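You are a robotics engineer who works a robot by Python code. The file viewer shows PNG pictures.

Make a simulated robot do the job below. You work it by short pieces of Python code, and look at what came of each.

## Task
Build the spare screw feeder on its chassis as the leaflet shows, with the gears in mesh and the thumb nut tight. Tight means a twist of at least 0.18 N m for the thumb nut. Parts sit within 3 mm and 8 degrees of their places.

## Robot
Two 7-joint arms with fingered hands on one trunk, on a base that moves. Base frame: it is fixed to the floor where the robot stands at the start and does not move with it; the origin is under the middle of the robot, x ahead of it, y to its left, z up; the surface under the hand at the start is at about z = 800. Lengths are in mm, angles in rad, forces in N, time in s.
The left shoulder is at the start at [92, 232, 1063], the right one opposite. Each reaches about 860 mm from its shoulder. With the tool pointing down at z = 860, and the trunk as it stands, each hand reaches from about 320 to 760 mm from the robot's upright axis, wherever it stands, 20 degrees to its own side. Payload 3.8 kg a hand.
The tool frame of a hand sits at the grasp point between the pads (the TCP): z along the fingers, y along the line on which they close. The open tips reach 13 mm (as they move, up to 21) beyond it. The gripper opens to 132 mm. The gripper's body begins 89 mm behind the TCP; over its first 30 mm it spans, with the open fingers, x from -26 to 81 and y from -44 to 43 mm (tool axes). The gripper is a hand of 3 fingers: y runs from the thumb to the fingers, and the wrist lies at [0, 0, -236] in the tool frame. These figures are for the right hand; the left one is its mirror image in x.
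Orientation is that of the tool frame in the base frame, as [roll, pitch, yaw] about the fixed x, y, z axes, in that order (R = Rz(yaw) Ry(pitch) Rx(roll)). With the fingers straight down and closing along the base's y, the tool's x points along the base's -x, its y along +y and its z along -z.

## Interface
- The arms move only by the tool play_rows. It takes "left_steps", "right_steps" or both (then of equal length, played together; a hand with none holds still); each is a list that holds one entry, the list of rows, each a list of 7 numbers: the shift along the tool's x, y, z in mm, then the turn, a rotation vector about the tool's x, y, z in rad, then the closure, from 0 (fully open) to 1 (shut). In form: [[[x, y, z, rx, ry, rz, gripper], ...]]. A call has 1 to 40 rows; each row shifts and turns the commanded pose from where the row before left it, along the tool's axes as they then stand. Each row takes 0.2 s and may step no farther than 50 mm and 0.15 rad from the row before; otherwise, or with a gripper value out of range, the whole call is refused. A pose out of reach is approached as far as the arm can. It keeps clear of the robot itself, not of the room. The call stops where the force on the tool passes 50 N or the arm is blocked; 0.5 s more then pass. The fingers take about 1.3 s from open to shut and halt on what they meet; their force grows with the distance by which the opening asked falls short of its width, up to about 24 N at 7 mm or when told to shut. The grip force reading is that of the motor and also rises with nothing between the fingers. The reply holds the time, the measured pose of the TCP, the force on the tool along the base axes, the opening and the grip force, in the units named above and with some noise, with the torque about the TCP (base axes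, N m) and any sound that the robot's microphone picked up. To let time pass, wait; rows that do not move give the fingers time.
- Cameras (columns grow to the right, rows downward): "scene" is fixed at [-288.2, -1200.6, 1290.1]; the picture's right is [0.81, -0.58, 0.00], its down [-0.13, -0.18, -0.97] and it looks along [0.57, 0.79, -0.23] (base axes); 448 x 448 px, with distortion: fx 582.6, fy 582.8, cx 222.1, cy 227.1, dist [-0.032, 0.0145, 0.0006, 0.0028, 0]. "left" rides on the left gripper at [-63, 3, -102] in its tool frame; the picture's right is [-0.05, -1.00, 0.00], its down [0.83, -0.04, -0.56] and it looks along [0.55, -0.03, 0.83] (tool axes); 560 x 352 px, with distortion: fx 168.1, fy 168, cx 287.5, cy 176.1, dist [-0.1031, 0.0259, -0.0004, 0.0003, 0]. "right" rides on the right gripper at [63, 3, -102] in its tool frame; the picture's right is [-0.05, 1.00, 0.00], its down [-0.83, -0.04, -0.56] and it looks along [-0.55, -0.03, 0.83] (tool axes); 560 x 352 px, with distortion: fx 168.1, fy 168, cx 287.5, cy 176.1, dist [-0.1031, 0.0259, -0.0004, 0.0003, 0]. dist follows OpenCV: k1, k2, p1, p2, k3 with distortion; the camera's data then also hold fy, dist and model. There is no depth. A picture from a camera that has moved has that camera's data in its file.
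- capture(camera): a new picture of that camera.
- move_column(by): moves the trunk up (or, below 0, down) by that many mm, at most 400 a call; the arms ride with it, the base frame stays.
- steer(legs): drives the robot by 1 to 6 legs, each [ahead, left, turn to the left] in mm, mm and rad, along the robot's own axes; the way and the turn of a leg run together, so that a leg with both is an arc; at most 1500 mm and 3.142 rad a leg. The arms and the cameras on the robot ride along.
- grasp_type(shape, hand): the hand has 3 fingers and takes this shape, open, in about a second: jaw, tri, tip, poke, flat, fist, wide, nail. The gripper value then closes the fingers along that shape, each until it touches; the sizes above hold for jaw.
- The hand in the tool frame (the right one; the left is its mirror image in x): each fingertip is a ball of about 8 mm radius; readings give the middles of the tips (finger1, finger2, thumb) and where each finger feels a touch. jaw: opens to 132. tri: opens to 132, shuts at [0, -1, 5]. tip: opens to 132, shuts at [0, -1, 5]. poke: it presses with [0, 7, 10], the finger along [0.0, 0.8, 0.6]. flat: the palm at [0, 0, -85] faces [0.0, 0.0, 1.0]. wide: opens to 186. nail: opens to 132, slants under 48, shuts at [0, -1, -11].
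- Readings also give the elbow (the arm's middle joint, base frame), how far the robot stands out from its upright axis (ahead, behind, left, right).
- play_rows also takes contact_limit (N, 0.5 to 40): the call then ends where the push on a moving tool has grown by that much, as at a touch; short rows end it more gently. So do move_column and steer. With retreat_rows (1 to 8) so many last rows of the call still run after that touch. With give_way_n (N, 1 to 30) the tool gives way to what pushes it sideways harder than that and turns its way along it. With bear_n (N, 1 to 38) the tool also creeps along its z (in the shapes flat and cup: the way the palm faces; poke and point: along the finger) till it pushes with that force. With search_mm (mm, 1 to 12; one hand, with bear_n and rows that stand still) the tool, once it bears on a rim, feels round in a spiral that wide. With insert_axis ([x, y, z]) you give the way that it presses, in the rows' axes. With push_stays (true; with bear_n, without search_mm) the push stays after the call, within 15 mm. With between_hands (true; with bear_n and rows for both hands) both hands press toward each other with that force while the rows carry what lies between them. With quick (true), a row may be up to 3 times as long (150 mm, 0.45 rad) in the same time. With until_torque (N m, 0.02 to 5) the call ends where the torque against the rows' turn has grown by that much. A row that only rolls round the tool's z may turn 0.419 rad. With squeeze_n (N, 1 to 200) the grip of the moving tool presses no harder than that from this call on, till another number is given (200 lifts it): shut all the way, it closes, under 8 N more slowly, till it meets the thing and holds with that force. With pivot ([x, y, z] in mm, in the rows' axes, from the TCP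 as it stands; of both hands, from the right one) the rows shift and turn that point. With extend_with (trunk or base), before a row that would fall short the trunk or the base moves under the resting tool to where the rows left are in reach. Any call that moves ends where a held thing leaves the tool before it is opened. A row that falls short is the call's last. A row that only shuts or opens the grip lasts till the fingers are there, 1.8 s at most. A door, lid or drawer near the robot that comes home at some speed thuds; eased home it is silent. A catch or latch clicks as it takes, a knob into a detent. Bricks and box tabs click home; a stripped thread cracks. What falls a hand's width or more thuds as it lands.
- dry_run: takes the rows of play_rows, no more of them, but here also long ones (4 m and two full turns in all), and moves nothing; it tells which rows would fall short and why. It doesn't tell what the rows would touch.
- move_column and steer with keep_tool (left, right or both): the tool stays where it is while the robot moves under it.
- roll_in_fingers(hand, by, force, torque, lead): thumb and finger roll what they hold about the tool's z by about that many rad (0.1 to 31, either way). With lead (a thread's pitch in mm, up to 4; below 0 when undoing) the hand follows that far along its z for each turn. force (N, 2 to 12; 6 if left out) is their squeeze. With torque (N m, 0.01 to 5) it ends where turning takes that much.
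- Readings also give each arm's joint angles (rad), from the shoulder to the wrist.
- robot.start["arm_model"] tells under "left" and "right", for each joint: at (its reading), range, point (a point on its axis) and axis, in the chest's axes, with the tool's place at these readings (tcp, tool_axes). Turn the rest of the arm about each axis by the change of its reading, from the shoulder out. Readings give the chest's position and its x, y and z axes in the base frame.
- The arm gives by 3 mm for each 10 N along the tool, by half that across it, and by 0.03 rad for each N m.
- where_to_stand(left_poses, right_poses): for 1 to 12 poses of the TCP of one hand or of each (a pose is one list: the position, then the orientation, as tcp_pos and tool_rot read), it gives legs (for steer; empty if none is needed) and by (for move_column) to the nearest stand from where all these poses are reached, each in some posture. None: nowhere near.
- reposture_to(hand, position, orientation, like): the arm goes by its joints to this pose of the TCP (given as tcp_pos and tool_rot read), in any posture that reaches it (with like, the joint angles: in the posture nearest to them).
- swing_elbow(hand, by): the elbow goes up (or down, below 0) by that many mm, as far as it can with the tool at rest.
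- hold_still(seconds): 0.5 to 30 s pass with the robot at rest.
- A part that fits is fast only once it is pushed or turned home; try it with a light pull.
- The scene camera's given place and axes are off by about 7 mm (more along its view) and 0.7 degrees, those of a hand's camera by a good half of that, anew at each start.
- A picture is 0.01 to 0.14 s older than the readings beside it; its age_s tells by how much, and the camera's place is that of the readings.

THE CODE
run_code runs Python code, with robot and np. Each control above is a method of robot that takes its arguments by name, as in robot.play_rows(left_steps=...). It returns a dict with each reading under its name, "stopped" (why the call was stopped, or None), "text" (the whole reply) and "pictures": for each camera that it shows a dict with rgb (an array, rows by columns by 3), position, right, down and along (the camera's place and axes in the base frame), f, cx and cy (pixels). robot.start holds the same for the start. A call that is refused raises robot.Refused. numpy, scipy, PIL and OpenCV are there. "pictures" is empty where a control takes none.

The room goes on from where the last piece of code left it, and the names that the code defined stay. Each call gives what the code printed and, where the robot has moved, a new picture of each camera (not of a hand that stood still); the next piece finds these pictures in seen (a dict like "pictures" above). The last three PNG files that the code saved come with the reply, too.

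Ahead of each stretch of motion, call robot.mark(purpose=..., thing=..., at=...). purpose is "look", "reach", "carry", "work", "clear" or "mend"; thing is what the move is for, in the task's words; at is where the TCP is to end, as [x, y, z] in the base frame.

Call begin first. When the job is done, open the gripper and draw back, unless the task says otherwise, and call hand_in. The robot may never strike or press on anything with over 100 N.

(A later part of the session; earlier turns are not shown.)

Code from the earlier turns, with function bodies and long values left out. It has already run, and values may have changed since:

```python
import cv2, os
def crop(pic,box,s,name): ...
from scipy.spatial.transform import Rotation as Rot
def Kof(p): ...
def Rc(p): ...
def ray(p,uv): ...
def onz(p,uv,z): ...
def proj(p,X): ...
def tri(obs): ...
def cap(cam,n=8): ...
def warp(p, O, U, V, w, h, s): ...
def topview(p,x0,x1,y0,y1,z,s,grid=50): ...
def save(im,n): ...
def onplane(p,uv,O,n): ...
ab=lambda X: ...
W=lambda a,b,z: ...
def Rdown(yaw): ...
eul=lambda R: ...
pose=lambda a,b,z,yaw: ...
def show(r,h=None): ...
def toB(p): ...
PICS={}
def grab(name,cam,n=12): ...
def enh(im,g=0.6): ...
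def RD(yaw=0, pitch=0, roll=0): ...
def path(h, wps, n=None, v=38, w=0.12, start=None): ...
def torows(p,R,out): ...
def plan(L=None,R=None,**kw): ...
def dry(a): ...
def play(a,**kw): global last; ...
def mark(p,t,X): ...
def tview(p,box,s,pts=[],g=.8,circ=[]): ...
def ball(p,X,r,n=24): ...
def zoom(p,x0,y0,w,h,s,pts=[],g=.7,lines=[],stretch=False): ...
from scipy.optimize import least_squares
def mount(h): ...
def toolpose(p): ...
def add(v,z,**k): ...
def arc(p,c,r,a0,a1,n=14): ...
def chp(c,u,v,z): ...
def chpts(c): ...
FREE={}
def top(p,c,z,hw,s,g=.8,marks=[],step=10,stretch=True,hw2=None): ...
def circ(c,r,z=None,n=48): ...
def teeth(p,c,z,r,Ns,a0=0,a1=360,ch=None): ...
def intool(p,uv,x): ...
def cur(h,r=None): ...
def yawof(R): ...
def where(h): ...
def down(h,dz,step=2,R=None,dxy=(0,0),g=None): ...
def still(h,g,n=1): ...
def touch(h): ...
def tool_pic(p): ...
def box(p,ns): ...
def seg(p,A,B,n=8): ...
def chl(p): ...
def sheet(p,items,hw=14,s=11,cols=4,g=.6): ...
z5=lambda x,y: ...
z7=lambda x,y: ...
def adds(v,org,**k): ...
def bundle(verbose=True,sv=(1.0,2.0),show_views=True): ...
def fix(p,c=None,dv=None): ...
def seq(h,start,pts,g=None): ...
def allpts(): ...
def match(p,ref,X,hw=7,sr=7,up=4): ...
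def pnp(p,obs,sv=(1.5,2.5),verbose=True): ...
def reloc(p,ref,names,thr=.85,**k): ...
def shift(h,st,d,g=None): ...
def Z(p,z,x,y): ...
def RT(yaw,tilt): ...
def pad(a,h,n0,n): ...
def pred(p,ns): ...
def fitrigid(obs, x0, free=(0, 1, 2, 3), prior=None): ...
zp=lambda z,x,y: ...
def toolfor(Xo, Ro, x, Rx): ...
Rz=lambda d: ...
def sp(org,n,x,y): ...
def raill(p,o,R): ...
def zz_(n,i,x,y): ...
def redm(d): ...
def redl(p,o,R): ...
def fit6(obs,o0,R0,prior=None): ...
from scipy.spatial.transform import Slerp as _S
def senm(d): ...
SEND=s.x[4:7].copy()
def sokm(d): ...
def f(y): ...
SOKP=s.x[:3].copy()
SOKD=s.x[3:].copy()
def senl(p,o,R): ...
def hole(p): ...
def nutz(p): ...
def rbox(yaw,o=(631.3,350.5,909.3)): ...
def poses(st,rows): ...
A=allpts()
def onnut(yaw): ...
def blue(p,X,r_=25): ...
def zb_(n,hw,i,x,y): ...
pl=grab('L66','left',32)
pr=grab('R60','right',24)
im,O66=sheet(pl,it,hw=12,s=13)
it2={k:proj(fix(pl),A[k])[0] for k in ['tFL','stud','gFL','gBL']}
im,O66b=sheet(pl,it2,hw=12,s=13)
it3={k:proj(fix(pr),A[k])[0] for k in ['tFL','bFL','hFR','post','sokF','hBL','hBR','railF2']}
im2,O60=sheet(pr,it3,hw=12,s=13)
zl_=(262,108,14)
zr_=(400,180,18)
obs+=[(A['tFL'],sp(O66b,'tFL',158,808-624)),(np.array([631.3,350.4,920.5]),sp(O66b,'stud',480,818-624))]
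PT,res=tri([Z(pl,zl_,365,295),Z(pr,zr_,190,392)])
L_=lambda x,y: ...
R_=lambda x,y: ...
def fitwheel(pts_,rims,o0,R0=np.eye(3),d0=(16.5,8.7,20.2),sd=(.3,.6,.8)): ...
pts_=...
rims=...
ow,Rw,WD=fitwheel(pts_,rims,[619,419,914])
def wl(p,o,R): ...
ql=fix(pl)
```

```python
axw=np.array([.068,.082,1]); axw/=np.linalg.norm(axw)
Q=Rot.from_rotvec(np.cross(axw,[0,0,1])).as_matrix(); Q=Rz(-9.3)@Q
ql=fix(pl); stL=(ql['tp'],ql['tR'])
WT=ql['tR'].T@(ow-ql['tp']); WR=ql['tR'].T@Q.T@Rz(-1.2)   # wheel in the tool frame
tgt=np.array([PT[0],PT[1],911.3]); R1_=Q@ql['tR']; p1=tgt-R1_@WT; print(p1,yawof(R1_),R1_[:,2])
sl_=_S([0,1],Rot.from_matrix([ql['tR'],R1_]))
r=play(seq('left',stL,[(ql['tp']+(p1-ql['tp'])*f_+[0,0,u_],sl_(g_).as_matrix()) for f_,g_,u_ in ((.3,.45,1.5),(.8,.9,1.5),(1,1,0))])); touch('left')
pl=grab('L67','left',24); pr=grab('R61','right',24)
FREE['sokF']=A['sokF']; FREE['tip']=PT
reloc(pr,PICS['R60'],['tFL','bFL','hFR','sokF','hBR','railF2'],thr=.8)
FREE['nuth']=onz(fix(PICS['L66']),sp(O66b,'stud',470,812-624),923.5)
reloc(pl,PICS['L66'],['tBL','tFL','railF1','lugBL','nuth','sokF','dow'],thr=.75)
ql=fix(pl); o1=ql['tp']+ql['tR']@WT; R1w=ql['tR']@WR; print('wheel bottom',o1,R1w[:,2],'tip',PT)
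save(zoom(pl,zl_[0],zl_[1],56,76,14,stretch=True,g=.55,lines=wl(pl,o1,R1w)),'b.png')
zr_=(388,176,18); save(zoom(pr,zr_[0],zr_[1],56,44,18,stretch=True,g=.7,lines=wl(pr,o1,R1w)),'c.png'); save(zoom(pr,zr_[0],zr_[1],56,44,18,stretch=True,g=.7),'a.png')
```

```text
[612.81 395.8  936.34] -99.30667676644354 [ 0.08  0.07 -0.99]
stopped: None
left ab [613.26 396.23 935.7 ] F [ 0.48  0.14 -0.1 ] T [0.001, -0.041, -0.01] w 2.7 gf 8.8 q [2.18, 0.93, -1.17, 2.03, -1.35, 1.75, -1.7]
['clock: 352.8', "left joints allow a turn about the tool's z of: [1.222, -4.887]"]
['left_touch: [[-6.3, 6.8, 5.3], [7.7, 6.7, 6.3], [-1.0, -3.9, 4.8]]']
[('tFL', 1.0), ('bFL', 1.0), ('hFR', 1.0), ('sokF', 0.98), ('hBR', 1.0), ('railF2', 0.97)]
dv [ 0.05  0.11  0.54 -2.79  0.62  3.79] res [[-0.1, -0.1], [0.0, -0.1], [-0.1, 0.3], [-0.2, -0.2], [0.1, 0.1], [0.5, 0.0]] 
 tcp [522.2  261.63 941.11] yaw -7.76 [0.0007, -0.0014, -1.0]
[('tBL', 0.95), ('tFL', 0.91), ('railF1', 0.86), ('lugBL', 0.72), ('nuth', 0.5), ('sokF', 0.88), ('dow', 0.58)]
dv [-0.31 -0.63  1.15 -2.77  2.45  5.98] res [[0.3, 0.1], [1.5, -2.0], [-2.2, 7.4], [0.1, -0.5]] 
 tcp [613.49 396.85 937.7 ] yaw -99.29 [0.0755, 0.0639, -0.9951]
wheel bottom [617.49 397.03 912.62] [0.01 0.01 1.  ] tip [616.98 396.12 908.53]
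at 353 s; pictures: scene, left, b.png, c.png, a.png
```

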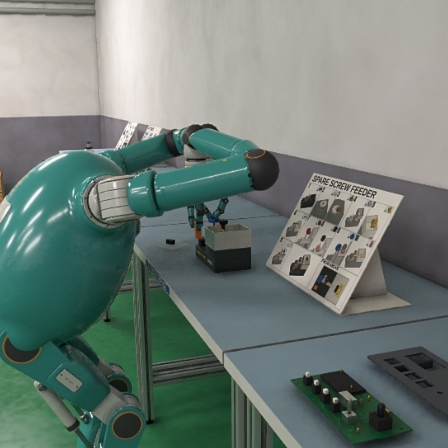

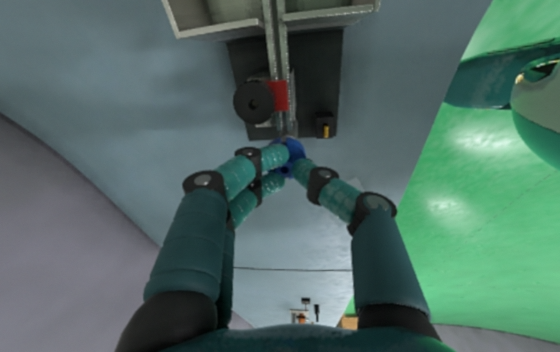

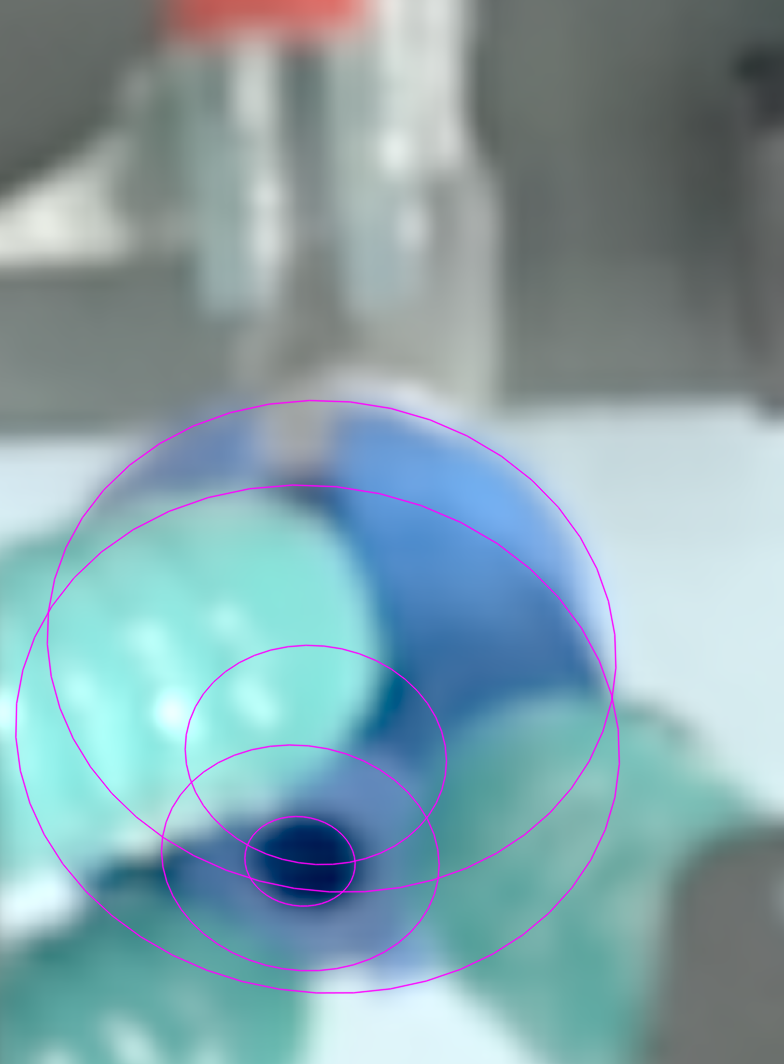

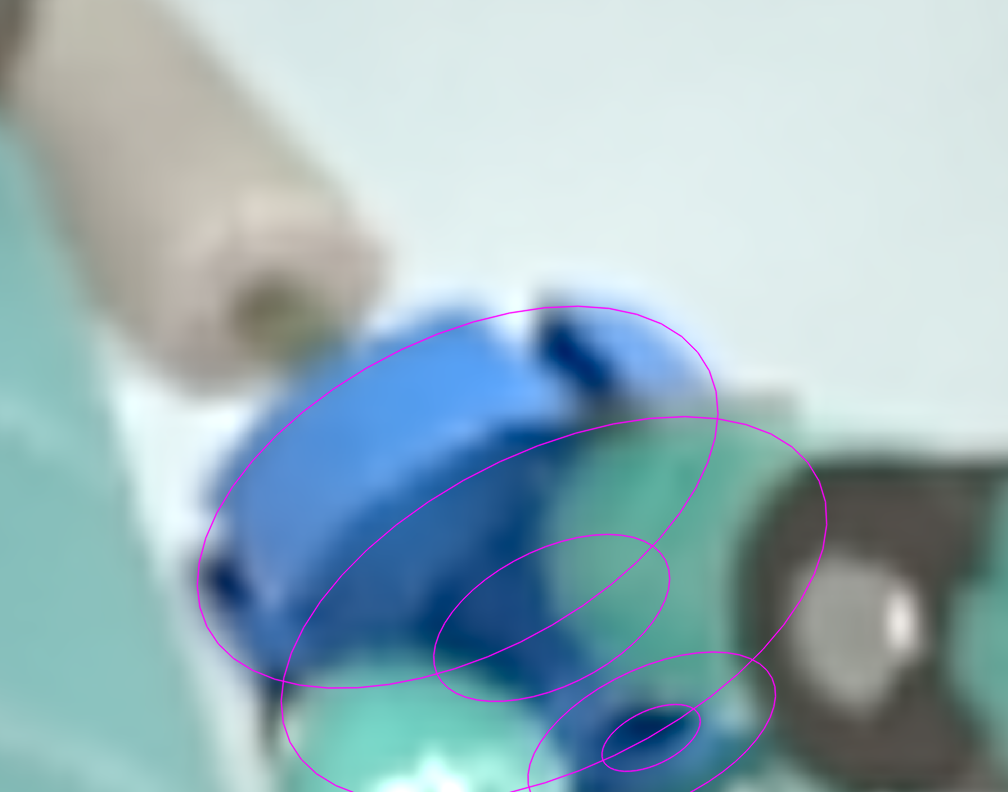

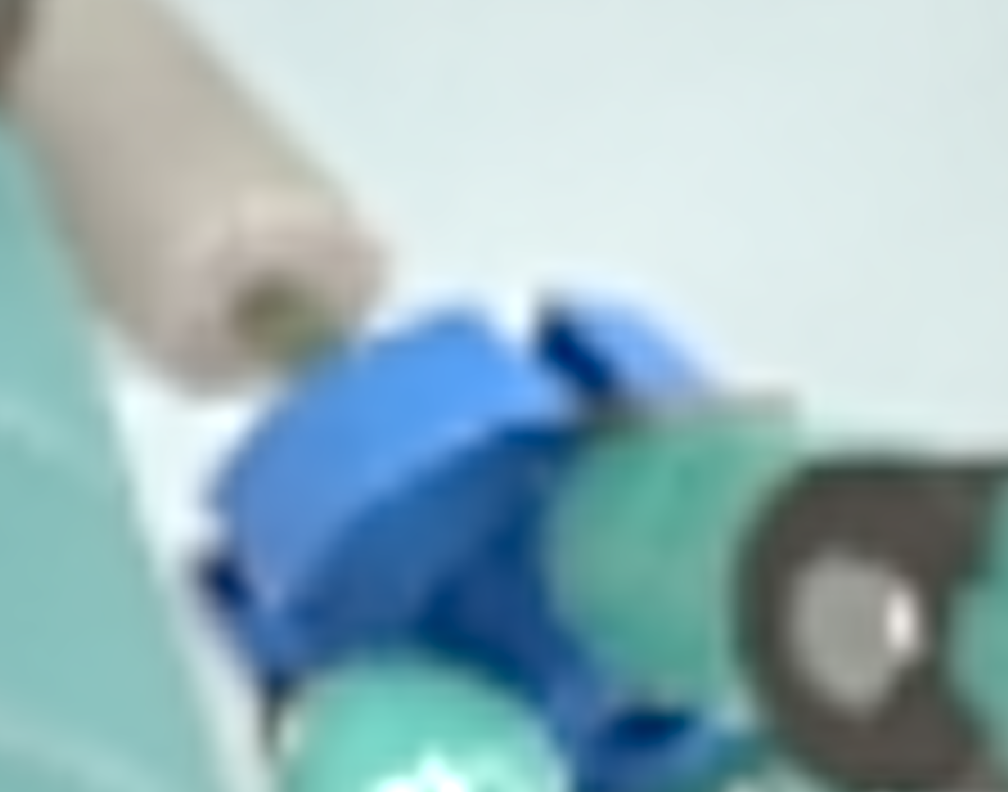

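```python
pl['dv']=PICS['L66']['dv']; A=allpts()
it={k:proj(fix(pl),A[k])[0] for k in ['tBL','tFL','nuth','lugBL','railF1','sokF','hFL','hBL']}
im,O67=sheet(pl,it,hw=12,s=13); save(im,'a.png')
it={k:proj(fix(PICS['L66']),A[k])[0] for k in ['tBL','tFL','nuth','lugBL','railF1','sokF']}
im,O66c=sheet(PICS['L66'],it,hw=12,s=13); save(im,'b.png')
```

```text
at 353 s; pictures: a.png, b.png
```

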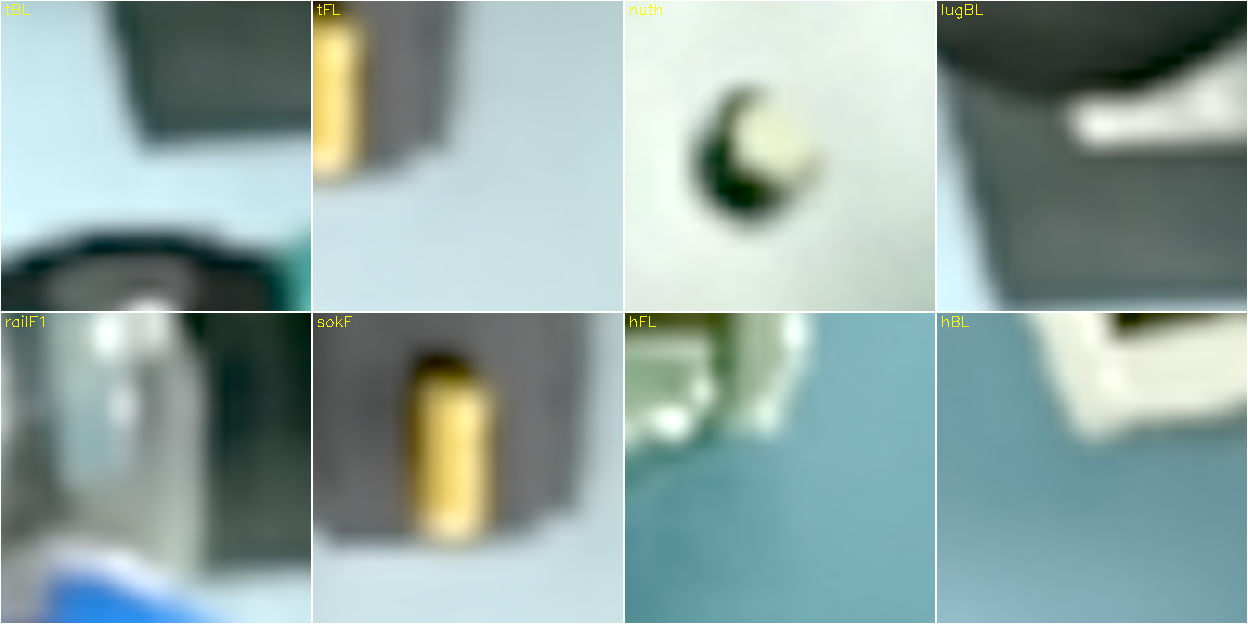

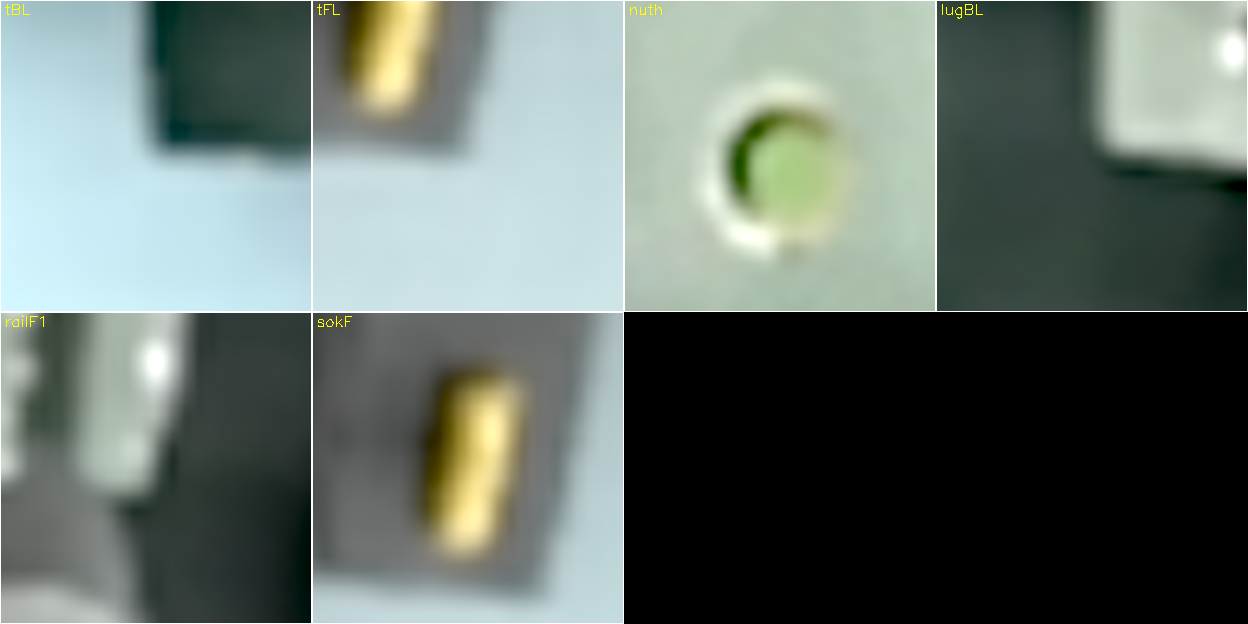

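```python
p6=PICS['L66']; zs6=dict(tBL=838.9,tFL=838.9,nuth=923.5,lugBL=895.5,railF1=901,sokF=868.5)
k6=dict(tBL=(150,157),tFL=(470,158),nuth=(787,170),lugBL=(1096,152),railF1=(148,502),sokF=(478,468))
k7=dict(tBL=(142,154),tFL=(452,152),nuth=(755,157),lugBL=(1078,148),railF1=(128,490),sokF=(455,462))
REF6={k:onz(fix(p6),sp(O66c,k,*k6[k]),zs6[k]) for k in k6}; print({k:v.round(1).tolist() for k,v in REF6.items()})
pnp(pl,[(REF6[k],sp(O67,k,*k7[k])) for k in k7]+[(A['hFL'],sp(O67,'hFL',785,436)),(A['hBL'],sp(O67,'hBL',1080,443))])
ql=fix(pl); o1=ql['tp']+ql['tR']@WT; print('by left',o1,'tip',PT)
L_=lambda x,y:Z(pl,zl_,x,y); R_=lambda x,y:Z(pr,zr_,x,y)
pts_=[(L_(255,405),(2.1,-16.4,0)),(L_(333,405),(-2.1,-16.4,0)),(L_(308,862),(0,0,2)),(R_(478,300),(-16.4,-2.1,0)),(R_(542,289),(-16.4,2.1,0)),(R_(213,512),(-2.1,-16.4,0)),(R_(192,562),(2.1,-16.4,0)),(R_(650,735),(0,0,2))]
rims=[(L_(*u),0) for u in [(420,410),(520,465),(585,560)]]+[(L_(*u),1) for u in [(590,665)]]+[(R_(*u),0) for u in [(280,395),(370,342),(610,291)]]+[(R_(*u),1) for u in [(330,545),(430,465),(510,432)]]
o2,R2w,_=fitwheel(pts_,rims,o1,d0=(16.8,10,20.2),sd=(.15,.3,.5))
print('shoulder in right',onz(fix(pr),zp(zr_,275,300),893.3),'earlier',onz(fix(PICS['R60']),zp((400,180,18),48,237),893.3))
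print('hub hole',tri([L_(308,862),R_(650,735)]))
```

```text
{'tBL': [672.3, 413.8, 838.9], 'tFL': [563.1, 415.9, 838.9], 'nuth': [630.8, 350.5, 923.5], 'lugBL': [642.3, 375.9, 895.5], 'railF1': [610.6, 379.5, 901.0], 'sokF': [578.9, 396.7, 868.5]}
dv [-0.41 -0.92 -1.03 -0.77 -0.3   6.31] res [[-0.2, -0.0], [0.6, 0.1], [0.8, -0.2], [0.0, -0.2], [0.4, -0.2], [0.5, -0.0], [-0.6, 0.1], [-1.4, 0.2]] 
 tcp [613.38 396.56 935.52] yaw -99.28 [0.0782, 0.0659, -0.9948]
by left [617.45 396.79 910.46] tip [616.98 396.12 908.53]
bottom [617.54 396.52 911.46] axis [-0.014, 0.006, 1.0] yaw -1.5 dims [16.86 10.07 20.36] +- [0.375, 0.323, 0.466, 0.028, 0.025, 0.03, 0.133, 0.258, 0.392] res [0.4, 0.5, 0.4, -0.2, -0.9, 1.6, -0.7, 0.2, -0.5, 0.4, -2.0, -0.5, -1.2, -0.7, -1.6, -1.1, -1.9, -1.4, 0.9, 2.2, -0.7, 0.2, -1.4, -0.3, -0.4, 0.6, 0.4, 0.2, 0.3]
shoulder in right [615.69 395.34 893.3 ] earlier [616.05 394.63 893.3 ]
hub hole (array([616.57, 395.85, 932.97]), [0.8239595749773593, 0.6686033208173137])
at 353 s; pictures: none, as the robot has not moved
```

```python
stL=(ql['tp'],ql['tR']); p0,R0=stL; c=np.array([-.65,-.6,0])
pts=[(p0+c+[0,0,-z_],R0) for z_ in (0.6,1.8,3,4.2,5.5,7.5,10,12.5,15,16.5,18,19.2,20.4)]
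r=play(seq('left',stL,pts),contact_limit=3); touch('left')
pl=grab('L68','left',24); pr=grab('R62','right',24); pr['dv']=PICS['R61']['dv']
for k,v in REF6.items(): FREE['r_'+k]=v
reloc(pl,PICS['L67'],['r_tBL','r_tFL','r_lugBL','r_sokF','hFL','hBL','r_nuth'],thr=.8)
ql=fix(pl); o1=ql['tp']+ql['tR']@WT; print('wheel bottom',o1)
seatW=np.array([616.8,395.9,893.3])
save(zoom(pl,zl_[0],zl_[1],56,76,14,stretch=True,g=.55,lines=wl(pl,seatW,Rz(-1.2))),'b.png')
zr_=(380,168,18); save(zoom(pr,zr_[0],zr_[1],56,44,18,stretch=True,g=.7,lines=wl(pr,seatW,Rz(-1.2))),'c.png')
```

```text
stopped: stopped in row 11 (left hand): the force on the tool changed by as much as was asked; the commanded pose now lies on the row's line, as far along as the tool got
left ab [613.05 396.59 921.7 ] F [ 1.03 -0.33  0.  ] T [0.018, -0.026, -0.03] w 3.1 gf 9.4 q [2.15, 0.92, -1.18, 2.04, -1.38, 1.73, -1.69]
['clock: 355.5', "left joints allow a turn about the tool's z of: [1.222, -4.712]", "stopped in row 11 (left hand): the force on the tool changed by as much as was asked; the commanded pose now lies on the row's line, as far along as the tool got"]
['left_touch: [[-6.1, 6.8, 5.0], [7.0, 7.0, 4.9], [-0.8, -4.3, 5.1]]']
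[('r_tBL', 0.65), ('r_tFL', 0.99), ('r_lugBL', 0.71), ('r_sokF', 0.97), ('hFL', 0), ('hBL', 0.98), ('r_nuth', 0.94)]
dv [ 0.38 -0.49 -0.15 -1.53 -0.08  4.23] res [[0.3, -1.0], [-0.1, 0.5], [-0.2, 0.3], [0.1, -0.3]] 
 tcp [613.   396.03 920.63] yaw -99.34 [0.0767, 0.0643, -0.995]
wheel bottom [617.03 396.21 895.56]
at 355 s; pictures: scene, left, b.png, c.png
```

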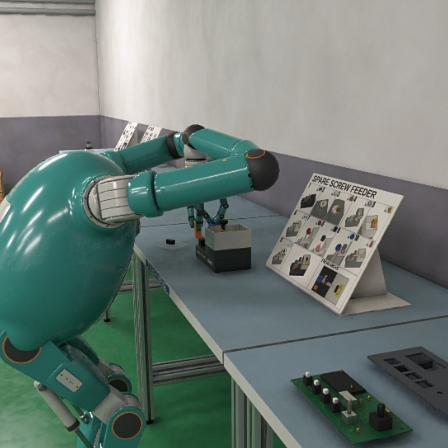

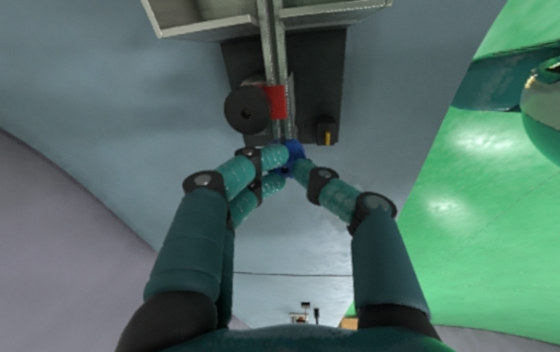

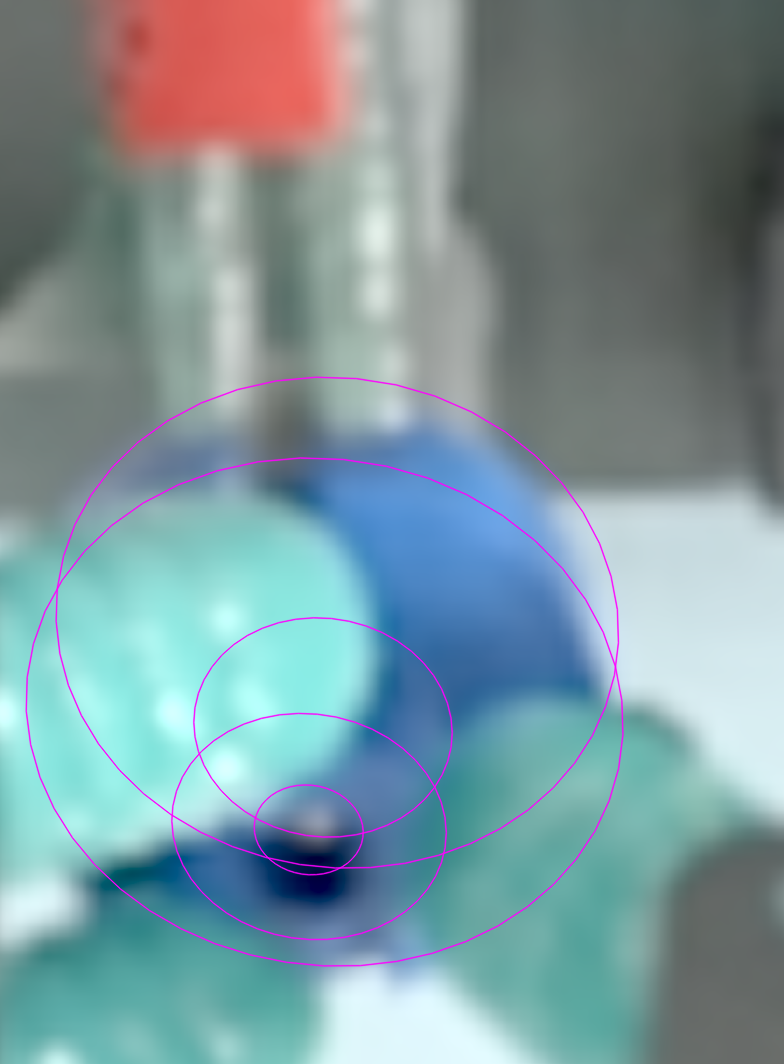

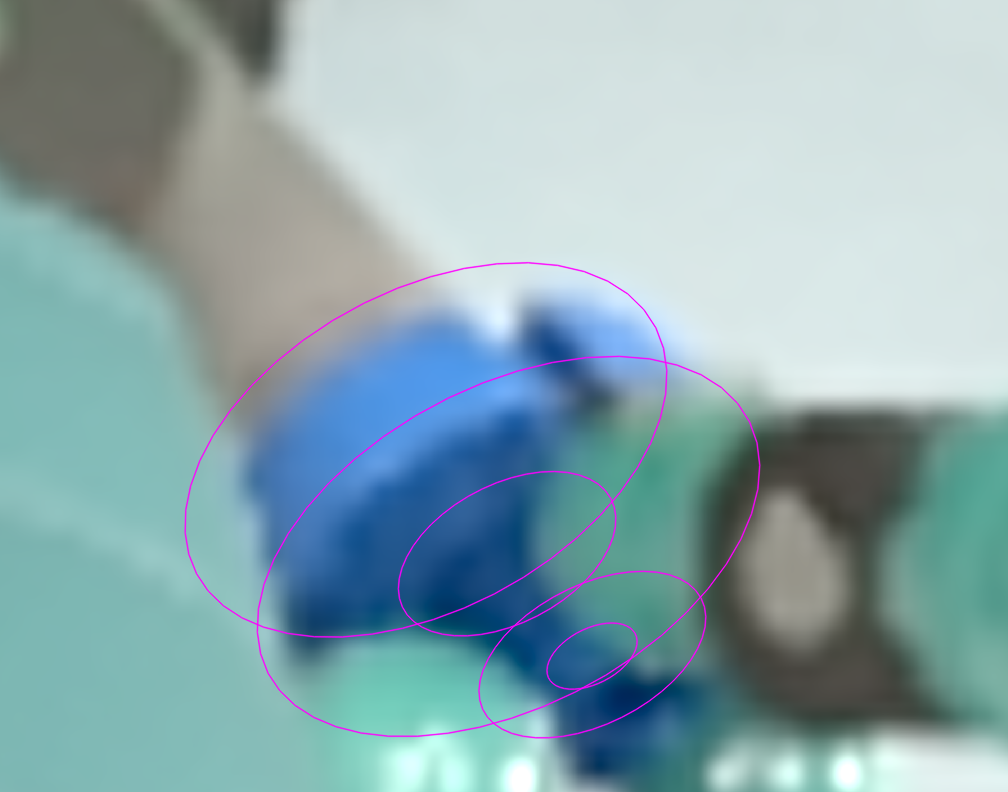

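```python
stL=(ql['tp'],ql['tR']); p0,R0=stL; c=np.array([0.1,0,0])
pts=[(p0+c+[0,0,-z_],R0) for z_ in (1.2,2.4,3.6,4.8,6,7.2)]
r=play(seq('left',stL,pts),contact_limit=5); touch('left')
pl=grab('L69','left',24); pr=grab('R63','right',24); pr['dv']=PICS['R61']['dv']
reloc(pl,PICS['L68'],['r_tBL','r_tFL','r_lugBL','r_sokF','hBL','r_nuth','hs1','hs2'],thr=.8)
ql=fix(pl); o1=ql['tp']+ql['tR']@WT; print('wheel bottom',o1)
save(zoom(pl,zl_[0],zl_[1],56,76,14,stretch=True,g=.55,lines=wl(pl,seatW,Rz(-1.2))),'b.png')
save(zoom(pr,zr_[0],zr_[1],56,44,18,stretch=True,g=.7,lines=wl(pr,seatW,Rz(-1.2))),'c.png')
```

```text
stopped: stopped in row 6 (left hand): the force on the tool changed by as much as was asked; the commanded pose now lies on the row's line, as far along as the tool got
left ab [611.15 397.82 916.9 ] F [3.1  1.91 0.8 ] T [0.015, -0.017, 0.02] w 3.1 gf 9.3 q [2.14, 0.92, -1.18, 2.05, -1.39, 1.73, -1.68]
['clock: 357.4', "left joints allow a turn about the tool's z of: [1.222, -4.712]", "stopped in row 6 (left hand): the force on the tool changed by as much as was asked; the commanded pose now lies on the row's line, as far along as the tool got"]
['left_touch: [[-6.9, 7.4, 4.6], [7.0, 7.2, 5.1], [-1.2, -3.2, 3.6]]']
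[('r_tBL', 0.98), ('r_tFL', 1.0), ('r_lugBL', 0.98), ('r_sokF', 0.95), ('hBL', 0.98), ('r_nuth', 0.94), ('hs1', 0.99), ('hs2', 0.99)]
dv [ 1.18 -0.18  0.74 -0.21 -1.14  2.87] res [[-0.1, 1.4], [0.2, -0.1], [-0.9, -0.7], [0.3, -0.4], [-0.1, 0.1], [0.3, -0.0], [-0.1, 0.1], [0.1, 0.1]] 
 tcp [613.   396.05 916.49] yaw -99.36 [0.077, 0.0654, -0.9949]
wheel bottom [617.04 396.26 891.43]
at 357 s; pictures: scene, left, b.png, c.png
```

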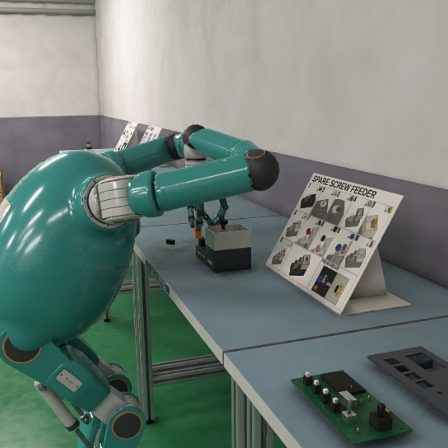

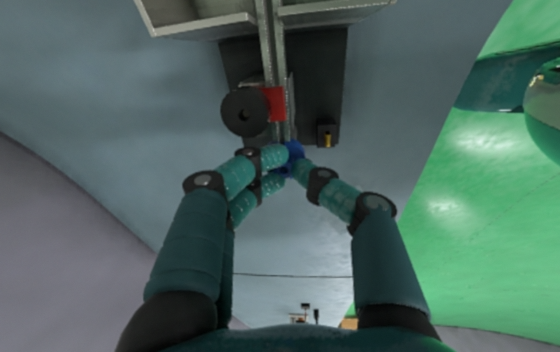

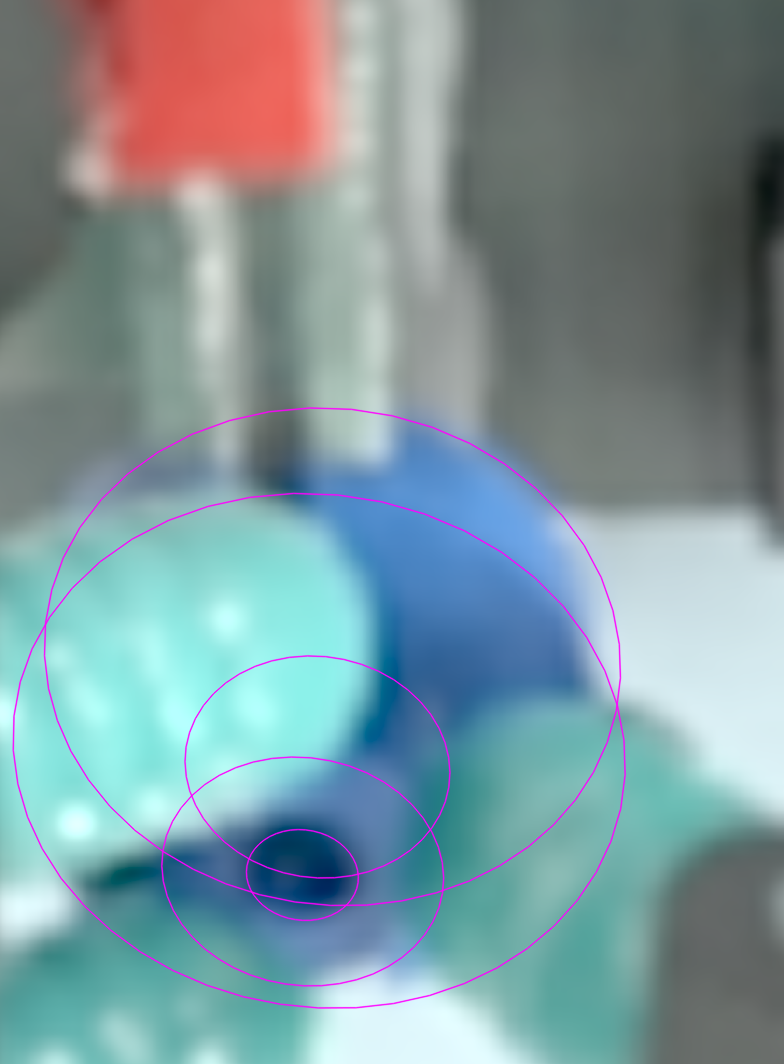

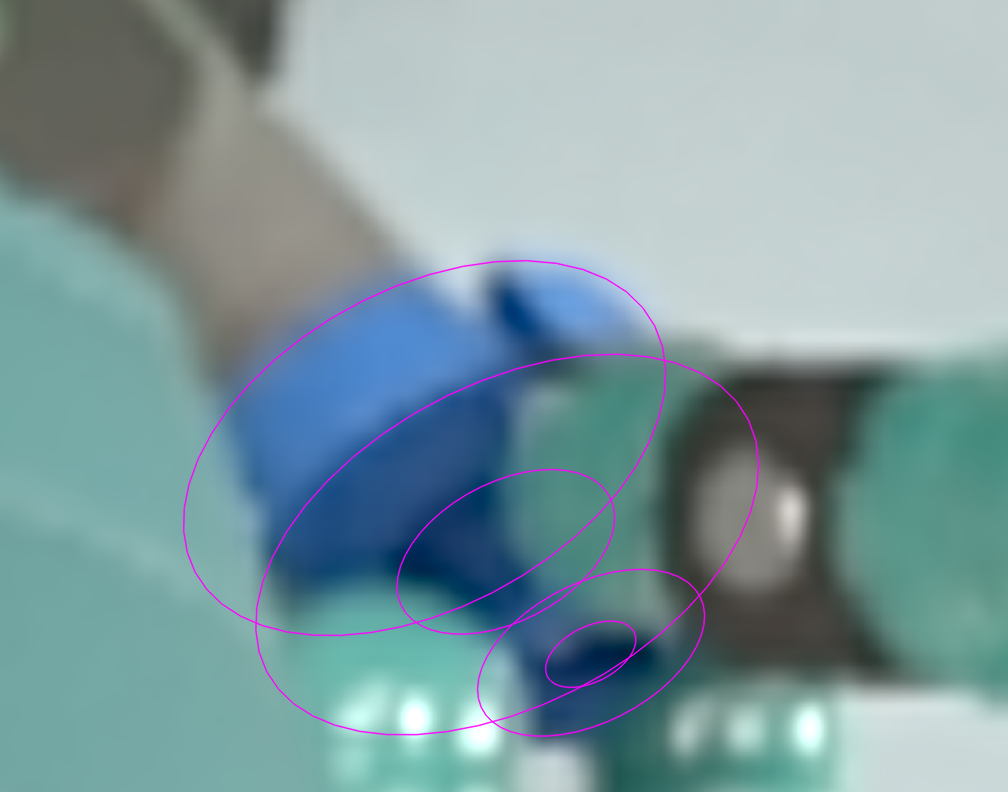

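```python
stL=(ql['tp'],ql['tR']); p0,R0=stL
mark('clear','blue wheel',(613,400,950))
a=seq('left',stL,[(p0+[.5,.3,.2],R0)]); a['left']+=[[0,0,0,0,0,0,.86]]
r=play(a); touch('left')
pl=grab('L70','left',32); pr=grab('R64','right',24); pr['dv']=PICS['R61']['dv']
reloc(pl,PICS['L69'],['r_tBL','r_tFL','r_lugBL','r_sokF','hBL','r_nuth','hs1','hs2'],thr=.8)
nl=[np.array([seatW+Rz(-1.2+90*k)@np.array([r_,0,0]) for r_ in (11,19)]) for k in range(4)]
save(top(pl,(617,392),903.3,26,16,g=.6,hw2=32,marks=[circ(seatW,16.8)]+nl),'b.png')
save(zoom(pr,zr_[0],zr_[1],56,44,18,stretch=True,g=.7,lines=wl(pr,seatW,Rz(-1.2))+[seg(pr,l[0],l[1]) for l in nl]),'c.png')
```

```text
stopped: None
left ab [611.05 397.79 916.8 ] F [0.17 0.88 0.2 ] T [0.008, 0.044, -0.01] w 19.5 gf 0.1 q [2.14, 0.92, -1.18, 2.05, -1.39, 1.73, -1.69]
['clock: 358.7', "left joints allow a turn about the tool's z of: [1.222, -4.712]"]
[]
[('r_tBL', 0.82), ('r_tFL', 1.0), ('r_lugBL', 0.99), ('r_sokF', 0.96), ('hBL', 0.98), ('r_nuth', 0.93), ('hs1', 1.0), ('hs2', 0.98)]
dv [ 1.33 -0.27  0.81  1.19 -0.58  1.52] res [[0.0, 1.1], [0.1, -0.2], [0.3, 0.1], [-0.1, -0.2], [0.0, -0.2], [-0.2, -0.0], [0.1, 0.1], [-0.1, 0.0]] 
 tcp [613.03 396.01 916.45] yaw -99.53 [0.0756, 0.0666, -0.9949]
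at 359 s; pictures: scene, left, b.png, c.png
```

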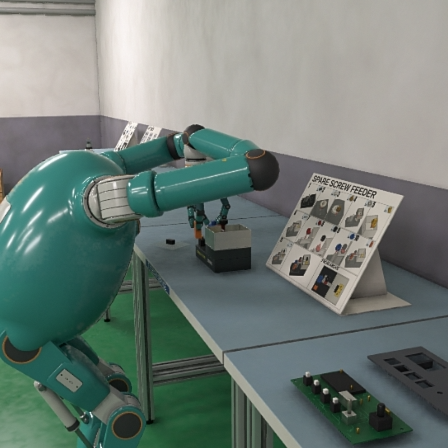

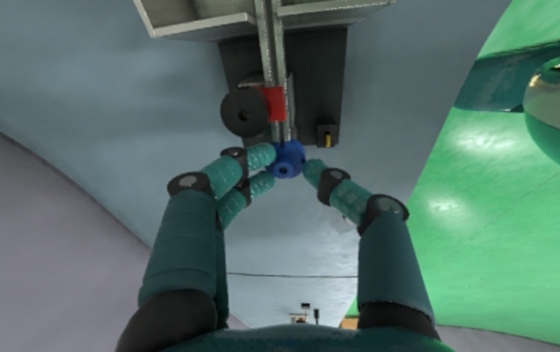

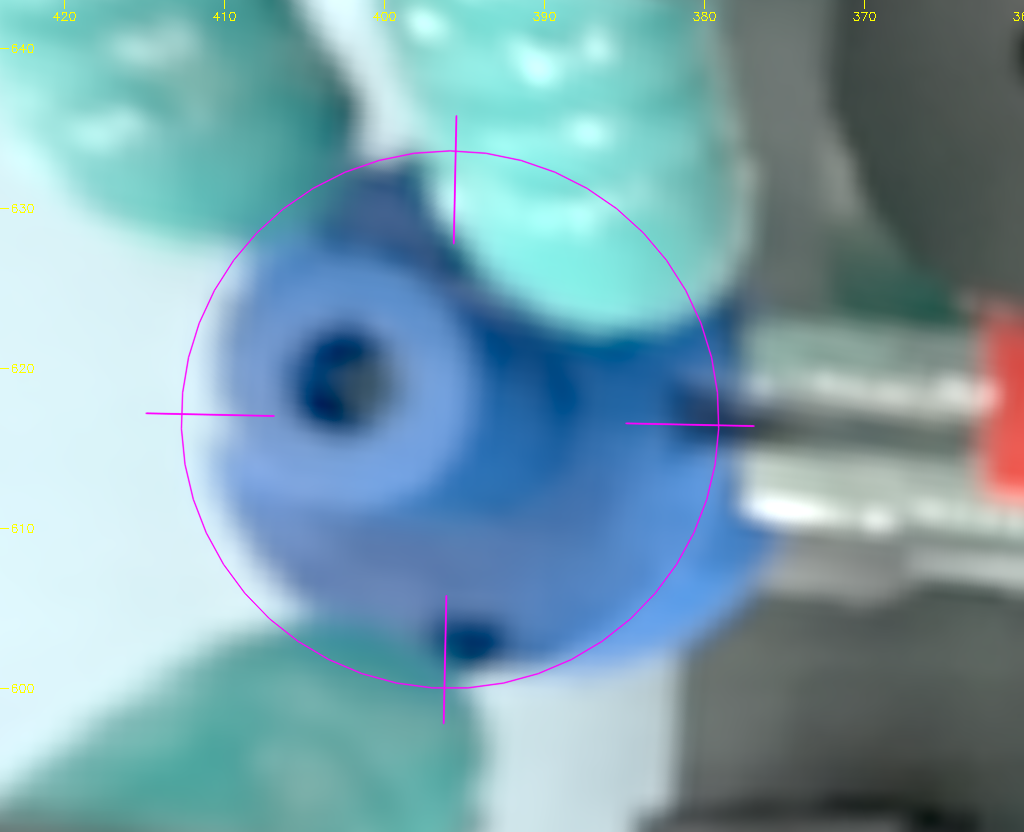

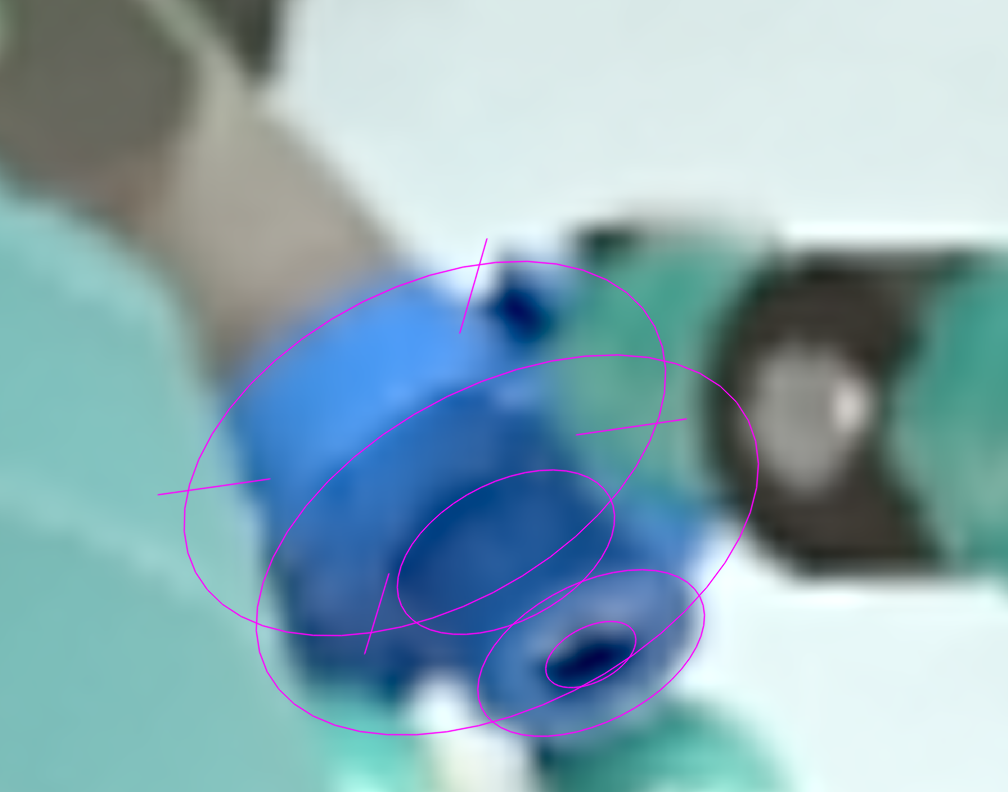

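```python
ims=[]; ZL={}
for i,(n,hw) in enumerate([('R50',60),('R59',60),('L53',56),('L26',90),('L25',90),('L58',36)]):
    p=PICS[n]; c=proj(fix(p),np.array([527,578,806]))[0]; s_=500/(2*hw)
    x0,y0=int(c[0])-hw,int(c[1])-hw
    t=zoom(p,x0,y0,2*hw,2*hw,s_,stretch=True)[:499,:499]; t=cv2.copyMakeBorder(t,0,500-t.shape[0],0,500-t.shape[1],cv2.BORDER_CONSTANT); cv2.putText(t,n,(4,14),0,.5,(255,255,0),1); ims.append(t)
    ZL[n]=(x0-(i%3)*2*hw,y0-(i//3)*2*hw,s_)
save(np.vstack([np.hstack(ims[:3]),np.hstack(ims[3:])]),'a.png')
zs2=(250,125,14); save(zoom(pr,zs2[0],zs2[1],66,66,14,stretch=True),'b.png')
```

```text
at 359 s; pictures: a.png, b.png
```

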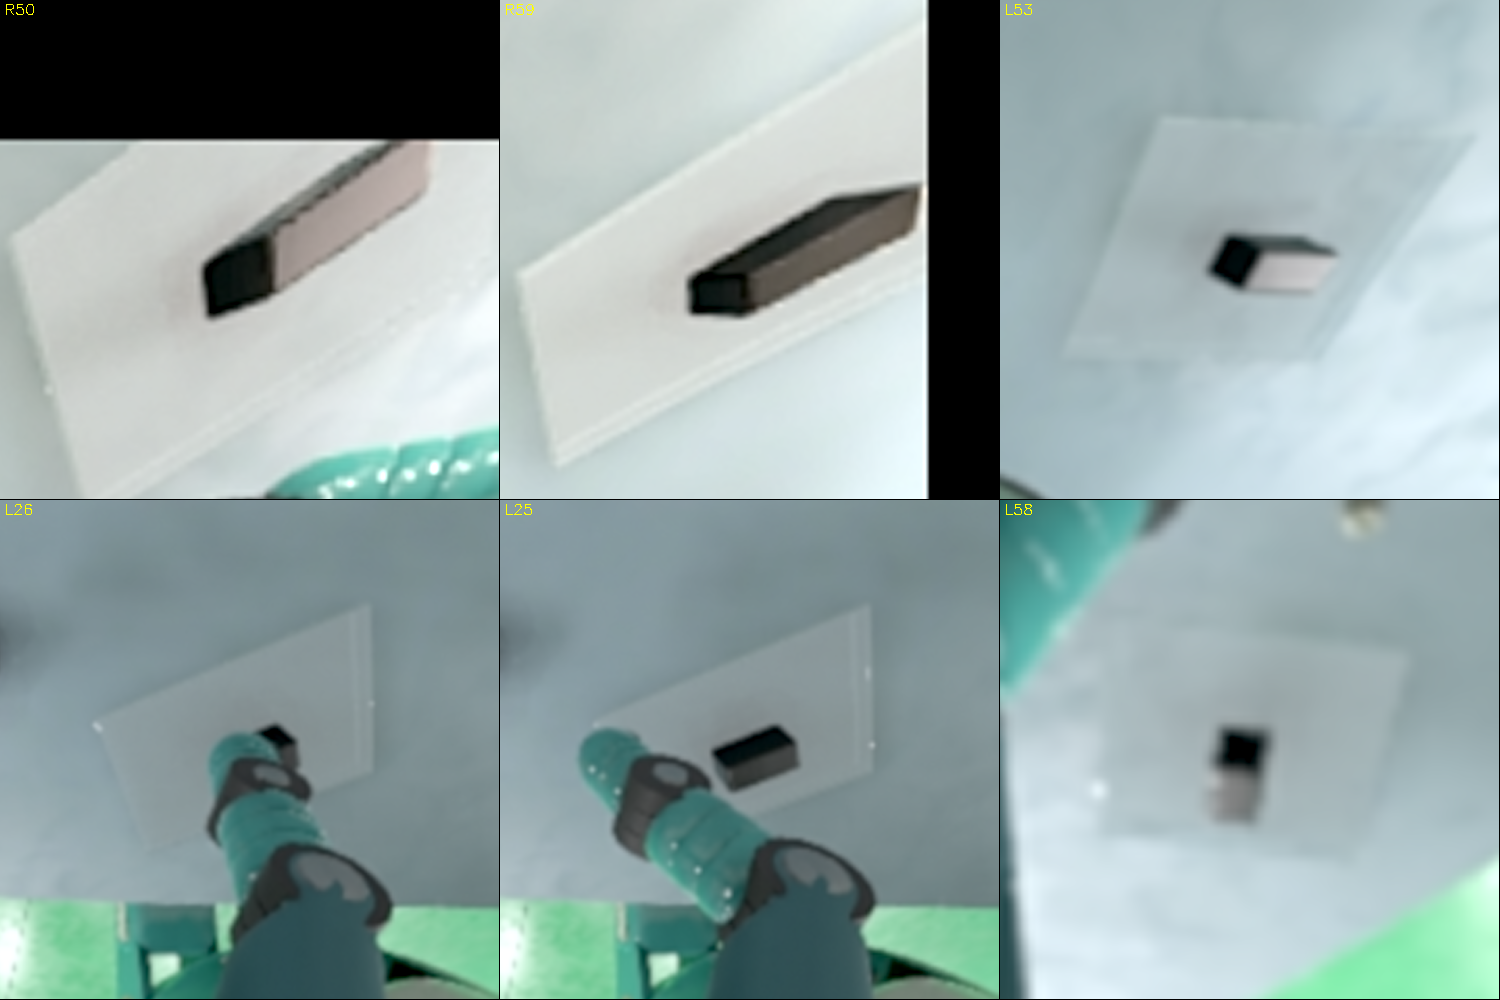

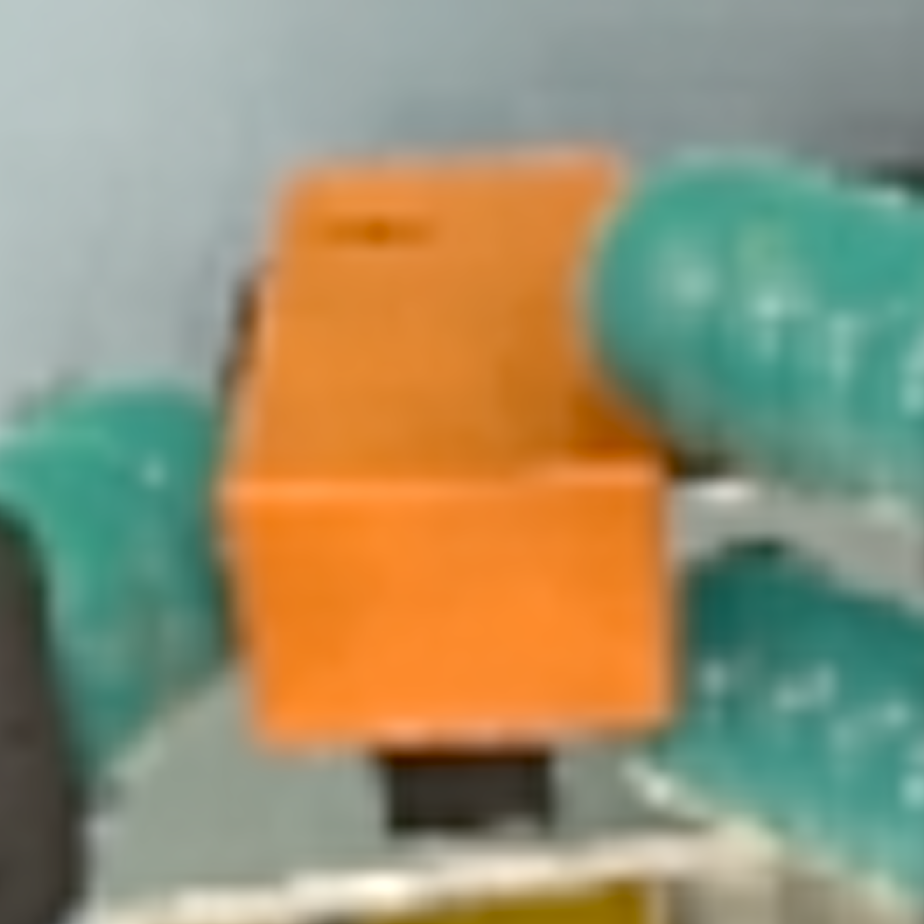

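```python
def lidm(d):
    L,Wd,hl,hw,hh=d; M={}
    for k,(sx_,sy_) in {'1':(1,1),'2':(1,-1),'3':(-1,-1),'4':(-1,1)}.items():
        M['P'+k]=(sx_*L,sy_*Wd,0); M['b'+k]=(sx_*hl,sy_*hw,0); M['t'+k]=(sx_*hl,sy_*hw,hh)
    return M
ob=[('L53','P2',1160,118),('L53','P1',1063,357),('L53','P3',1477,133),('L53','P4',1320,360),('L53','b2',1228,236),('L53','b1',1208,270),('L53','t2',1262,252),('L53','t1',1243,291),('L53','t3',1338,254),('L53','t4',1316,293),
('R50','P2',12,240),('R50','b2',202,267),('R50','b1',208,319),('R50','t2',272,238),('R50','t1',275,291),('R50','t4',430,187),
('R59','P2',518,273),('R59','P1',556,466),('R59','b2',688,280),('R59','b1',690,314),('R59','t2',750,280),('R59','t1',748,317),('R59','t3',921,183),('R59','t4',915,229),('R59','b3',835,198),
('L25','P1',870,604),('L25','P2',872,771),('L25','P4',597,722),('L25','b1',780,725),('L25','b4',712,750),('L25','t1',793,741),('L25','t4',724,767),('L25','t3',730,792),('L25','t2',800,765)]
PICS['R59']['dv']=PICS['R60']['dv']; nv=['L53','R50','R59','L25']
def f(y):
    M=lidm(y[4:9]); r=[]
    for n,k,u_,v_ in ob:
        j=nv.index(n); r.append((proj(fix(PICS[n]),y[:3]+Rz(y[3])@np.array(M[k]))[0]+y[9+2*j:11+2*j]-zp(ZL[n],u_,v_))/.5)
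    return np.r_[np.concatenate(r),y[9:]/1.5]
s=least_squares(f,np.r_[527,578,806,-62,54,42,14,7,14,np.zeros(8)],loss='soft_l1',f_scale=2)
print(s.x.round(2), np.sqrt(np.mean(s.fun**2))); LIDP=s.x[:4].copy(); LIDD=s.x[4:9].copy()
tp=tool_pic(pr); M=senm(SEND)
pk={'kR':(220,490),'kL':(665,463),'eR':(256,748),'eL':(675,724),'kRd':(281,166),'kLd':(628,150)}
xs,Rxs=fitrigid([(tp,M[k],zp(zs2,*v)) for k,v in pk.items()],[0,0.5,4.5,0,0,0],free=(0,1,2,3,4,5),prior=(2,2,1.5,3,3,1.5))
print('bottom centre',xs[:3]+Rxs@[0,0,-SEND[2]])
save(zoom(pr,zs2[0],zs2[1],66,66,14,stretch=True,lines=senl(tp,xs[:3],Rxs)),'b.png')
```

```text
[526.78 579.79 806.05 -59.87  54.55  41.84  13.98   6.43  14.88  -1.21  -0.44   1.73   0.3   -1.82   0.46  -0.78  -0.87] 1.1614498234980515
pose [-0.97  0.69  7.01  0.29 -0.78 -0.39] +- [0.48 0.14 0.8  0.58 0.43 0.41] res [[0.0, -0.0], [0.0, 0.1], [0.1, -0.1], [-0.2, 0.0], [0.4, 0.1], [-0.5, -0.2]]
bottom centre [ -0.67   0.09 -36.87]
at 359 s; pictures: b.png
```

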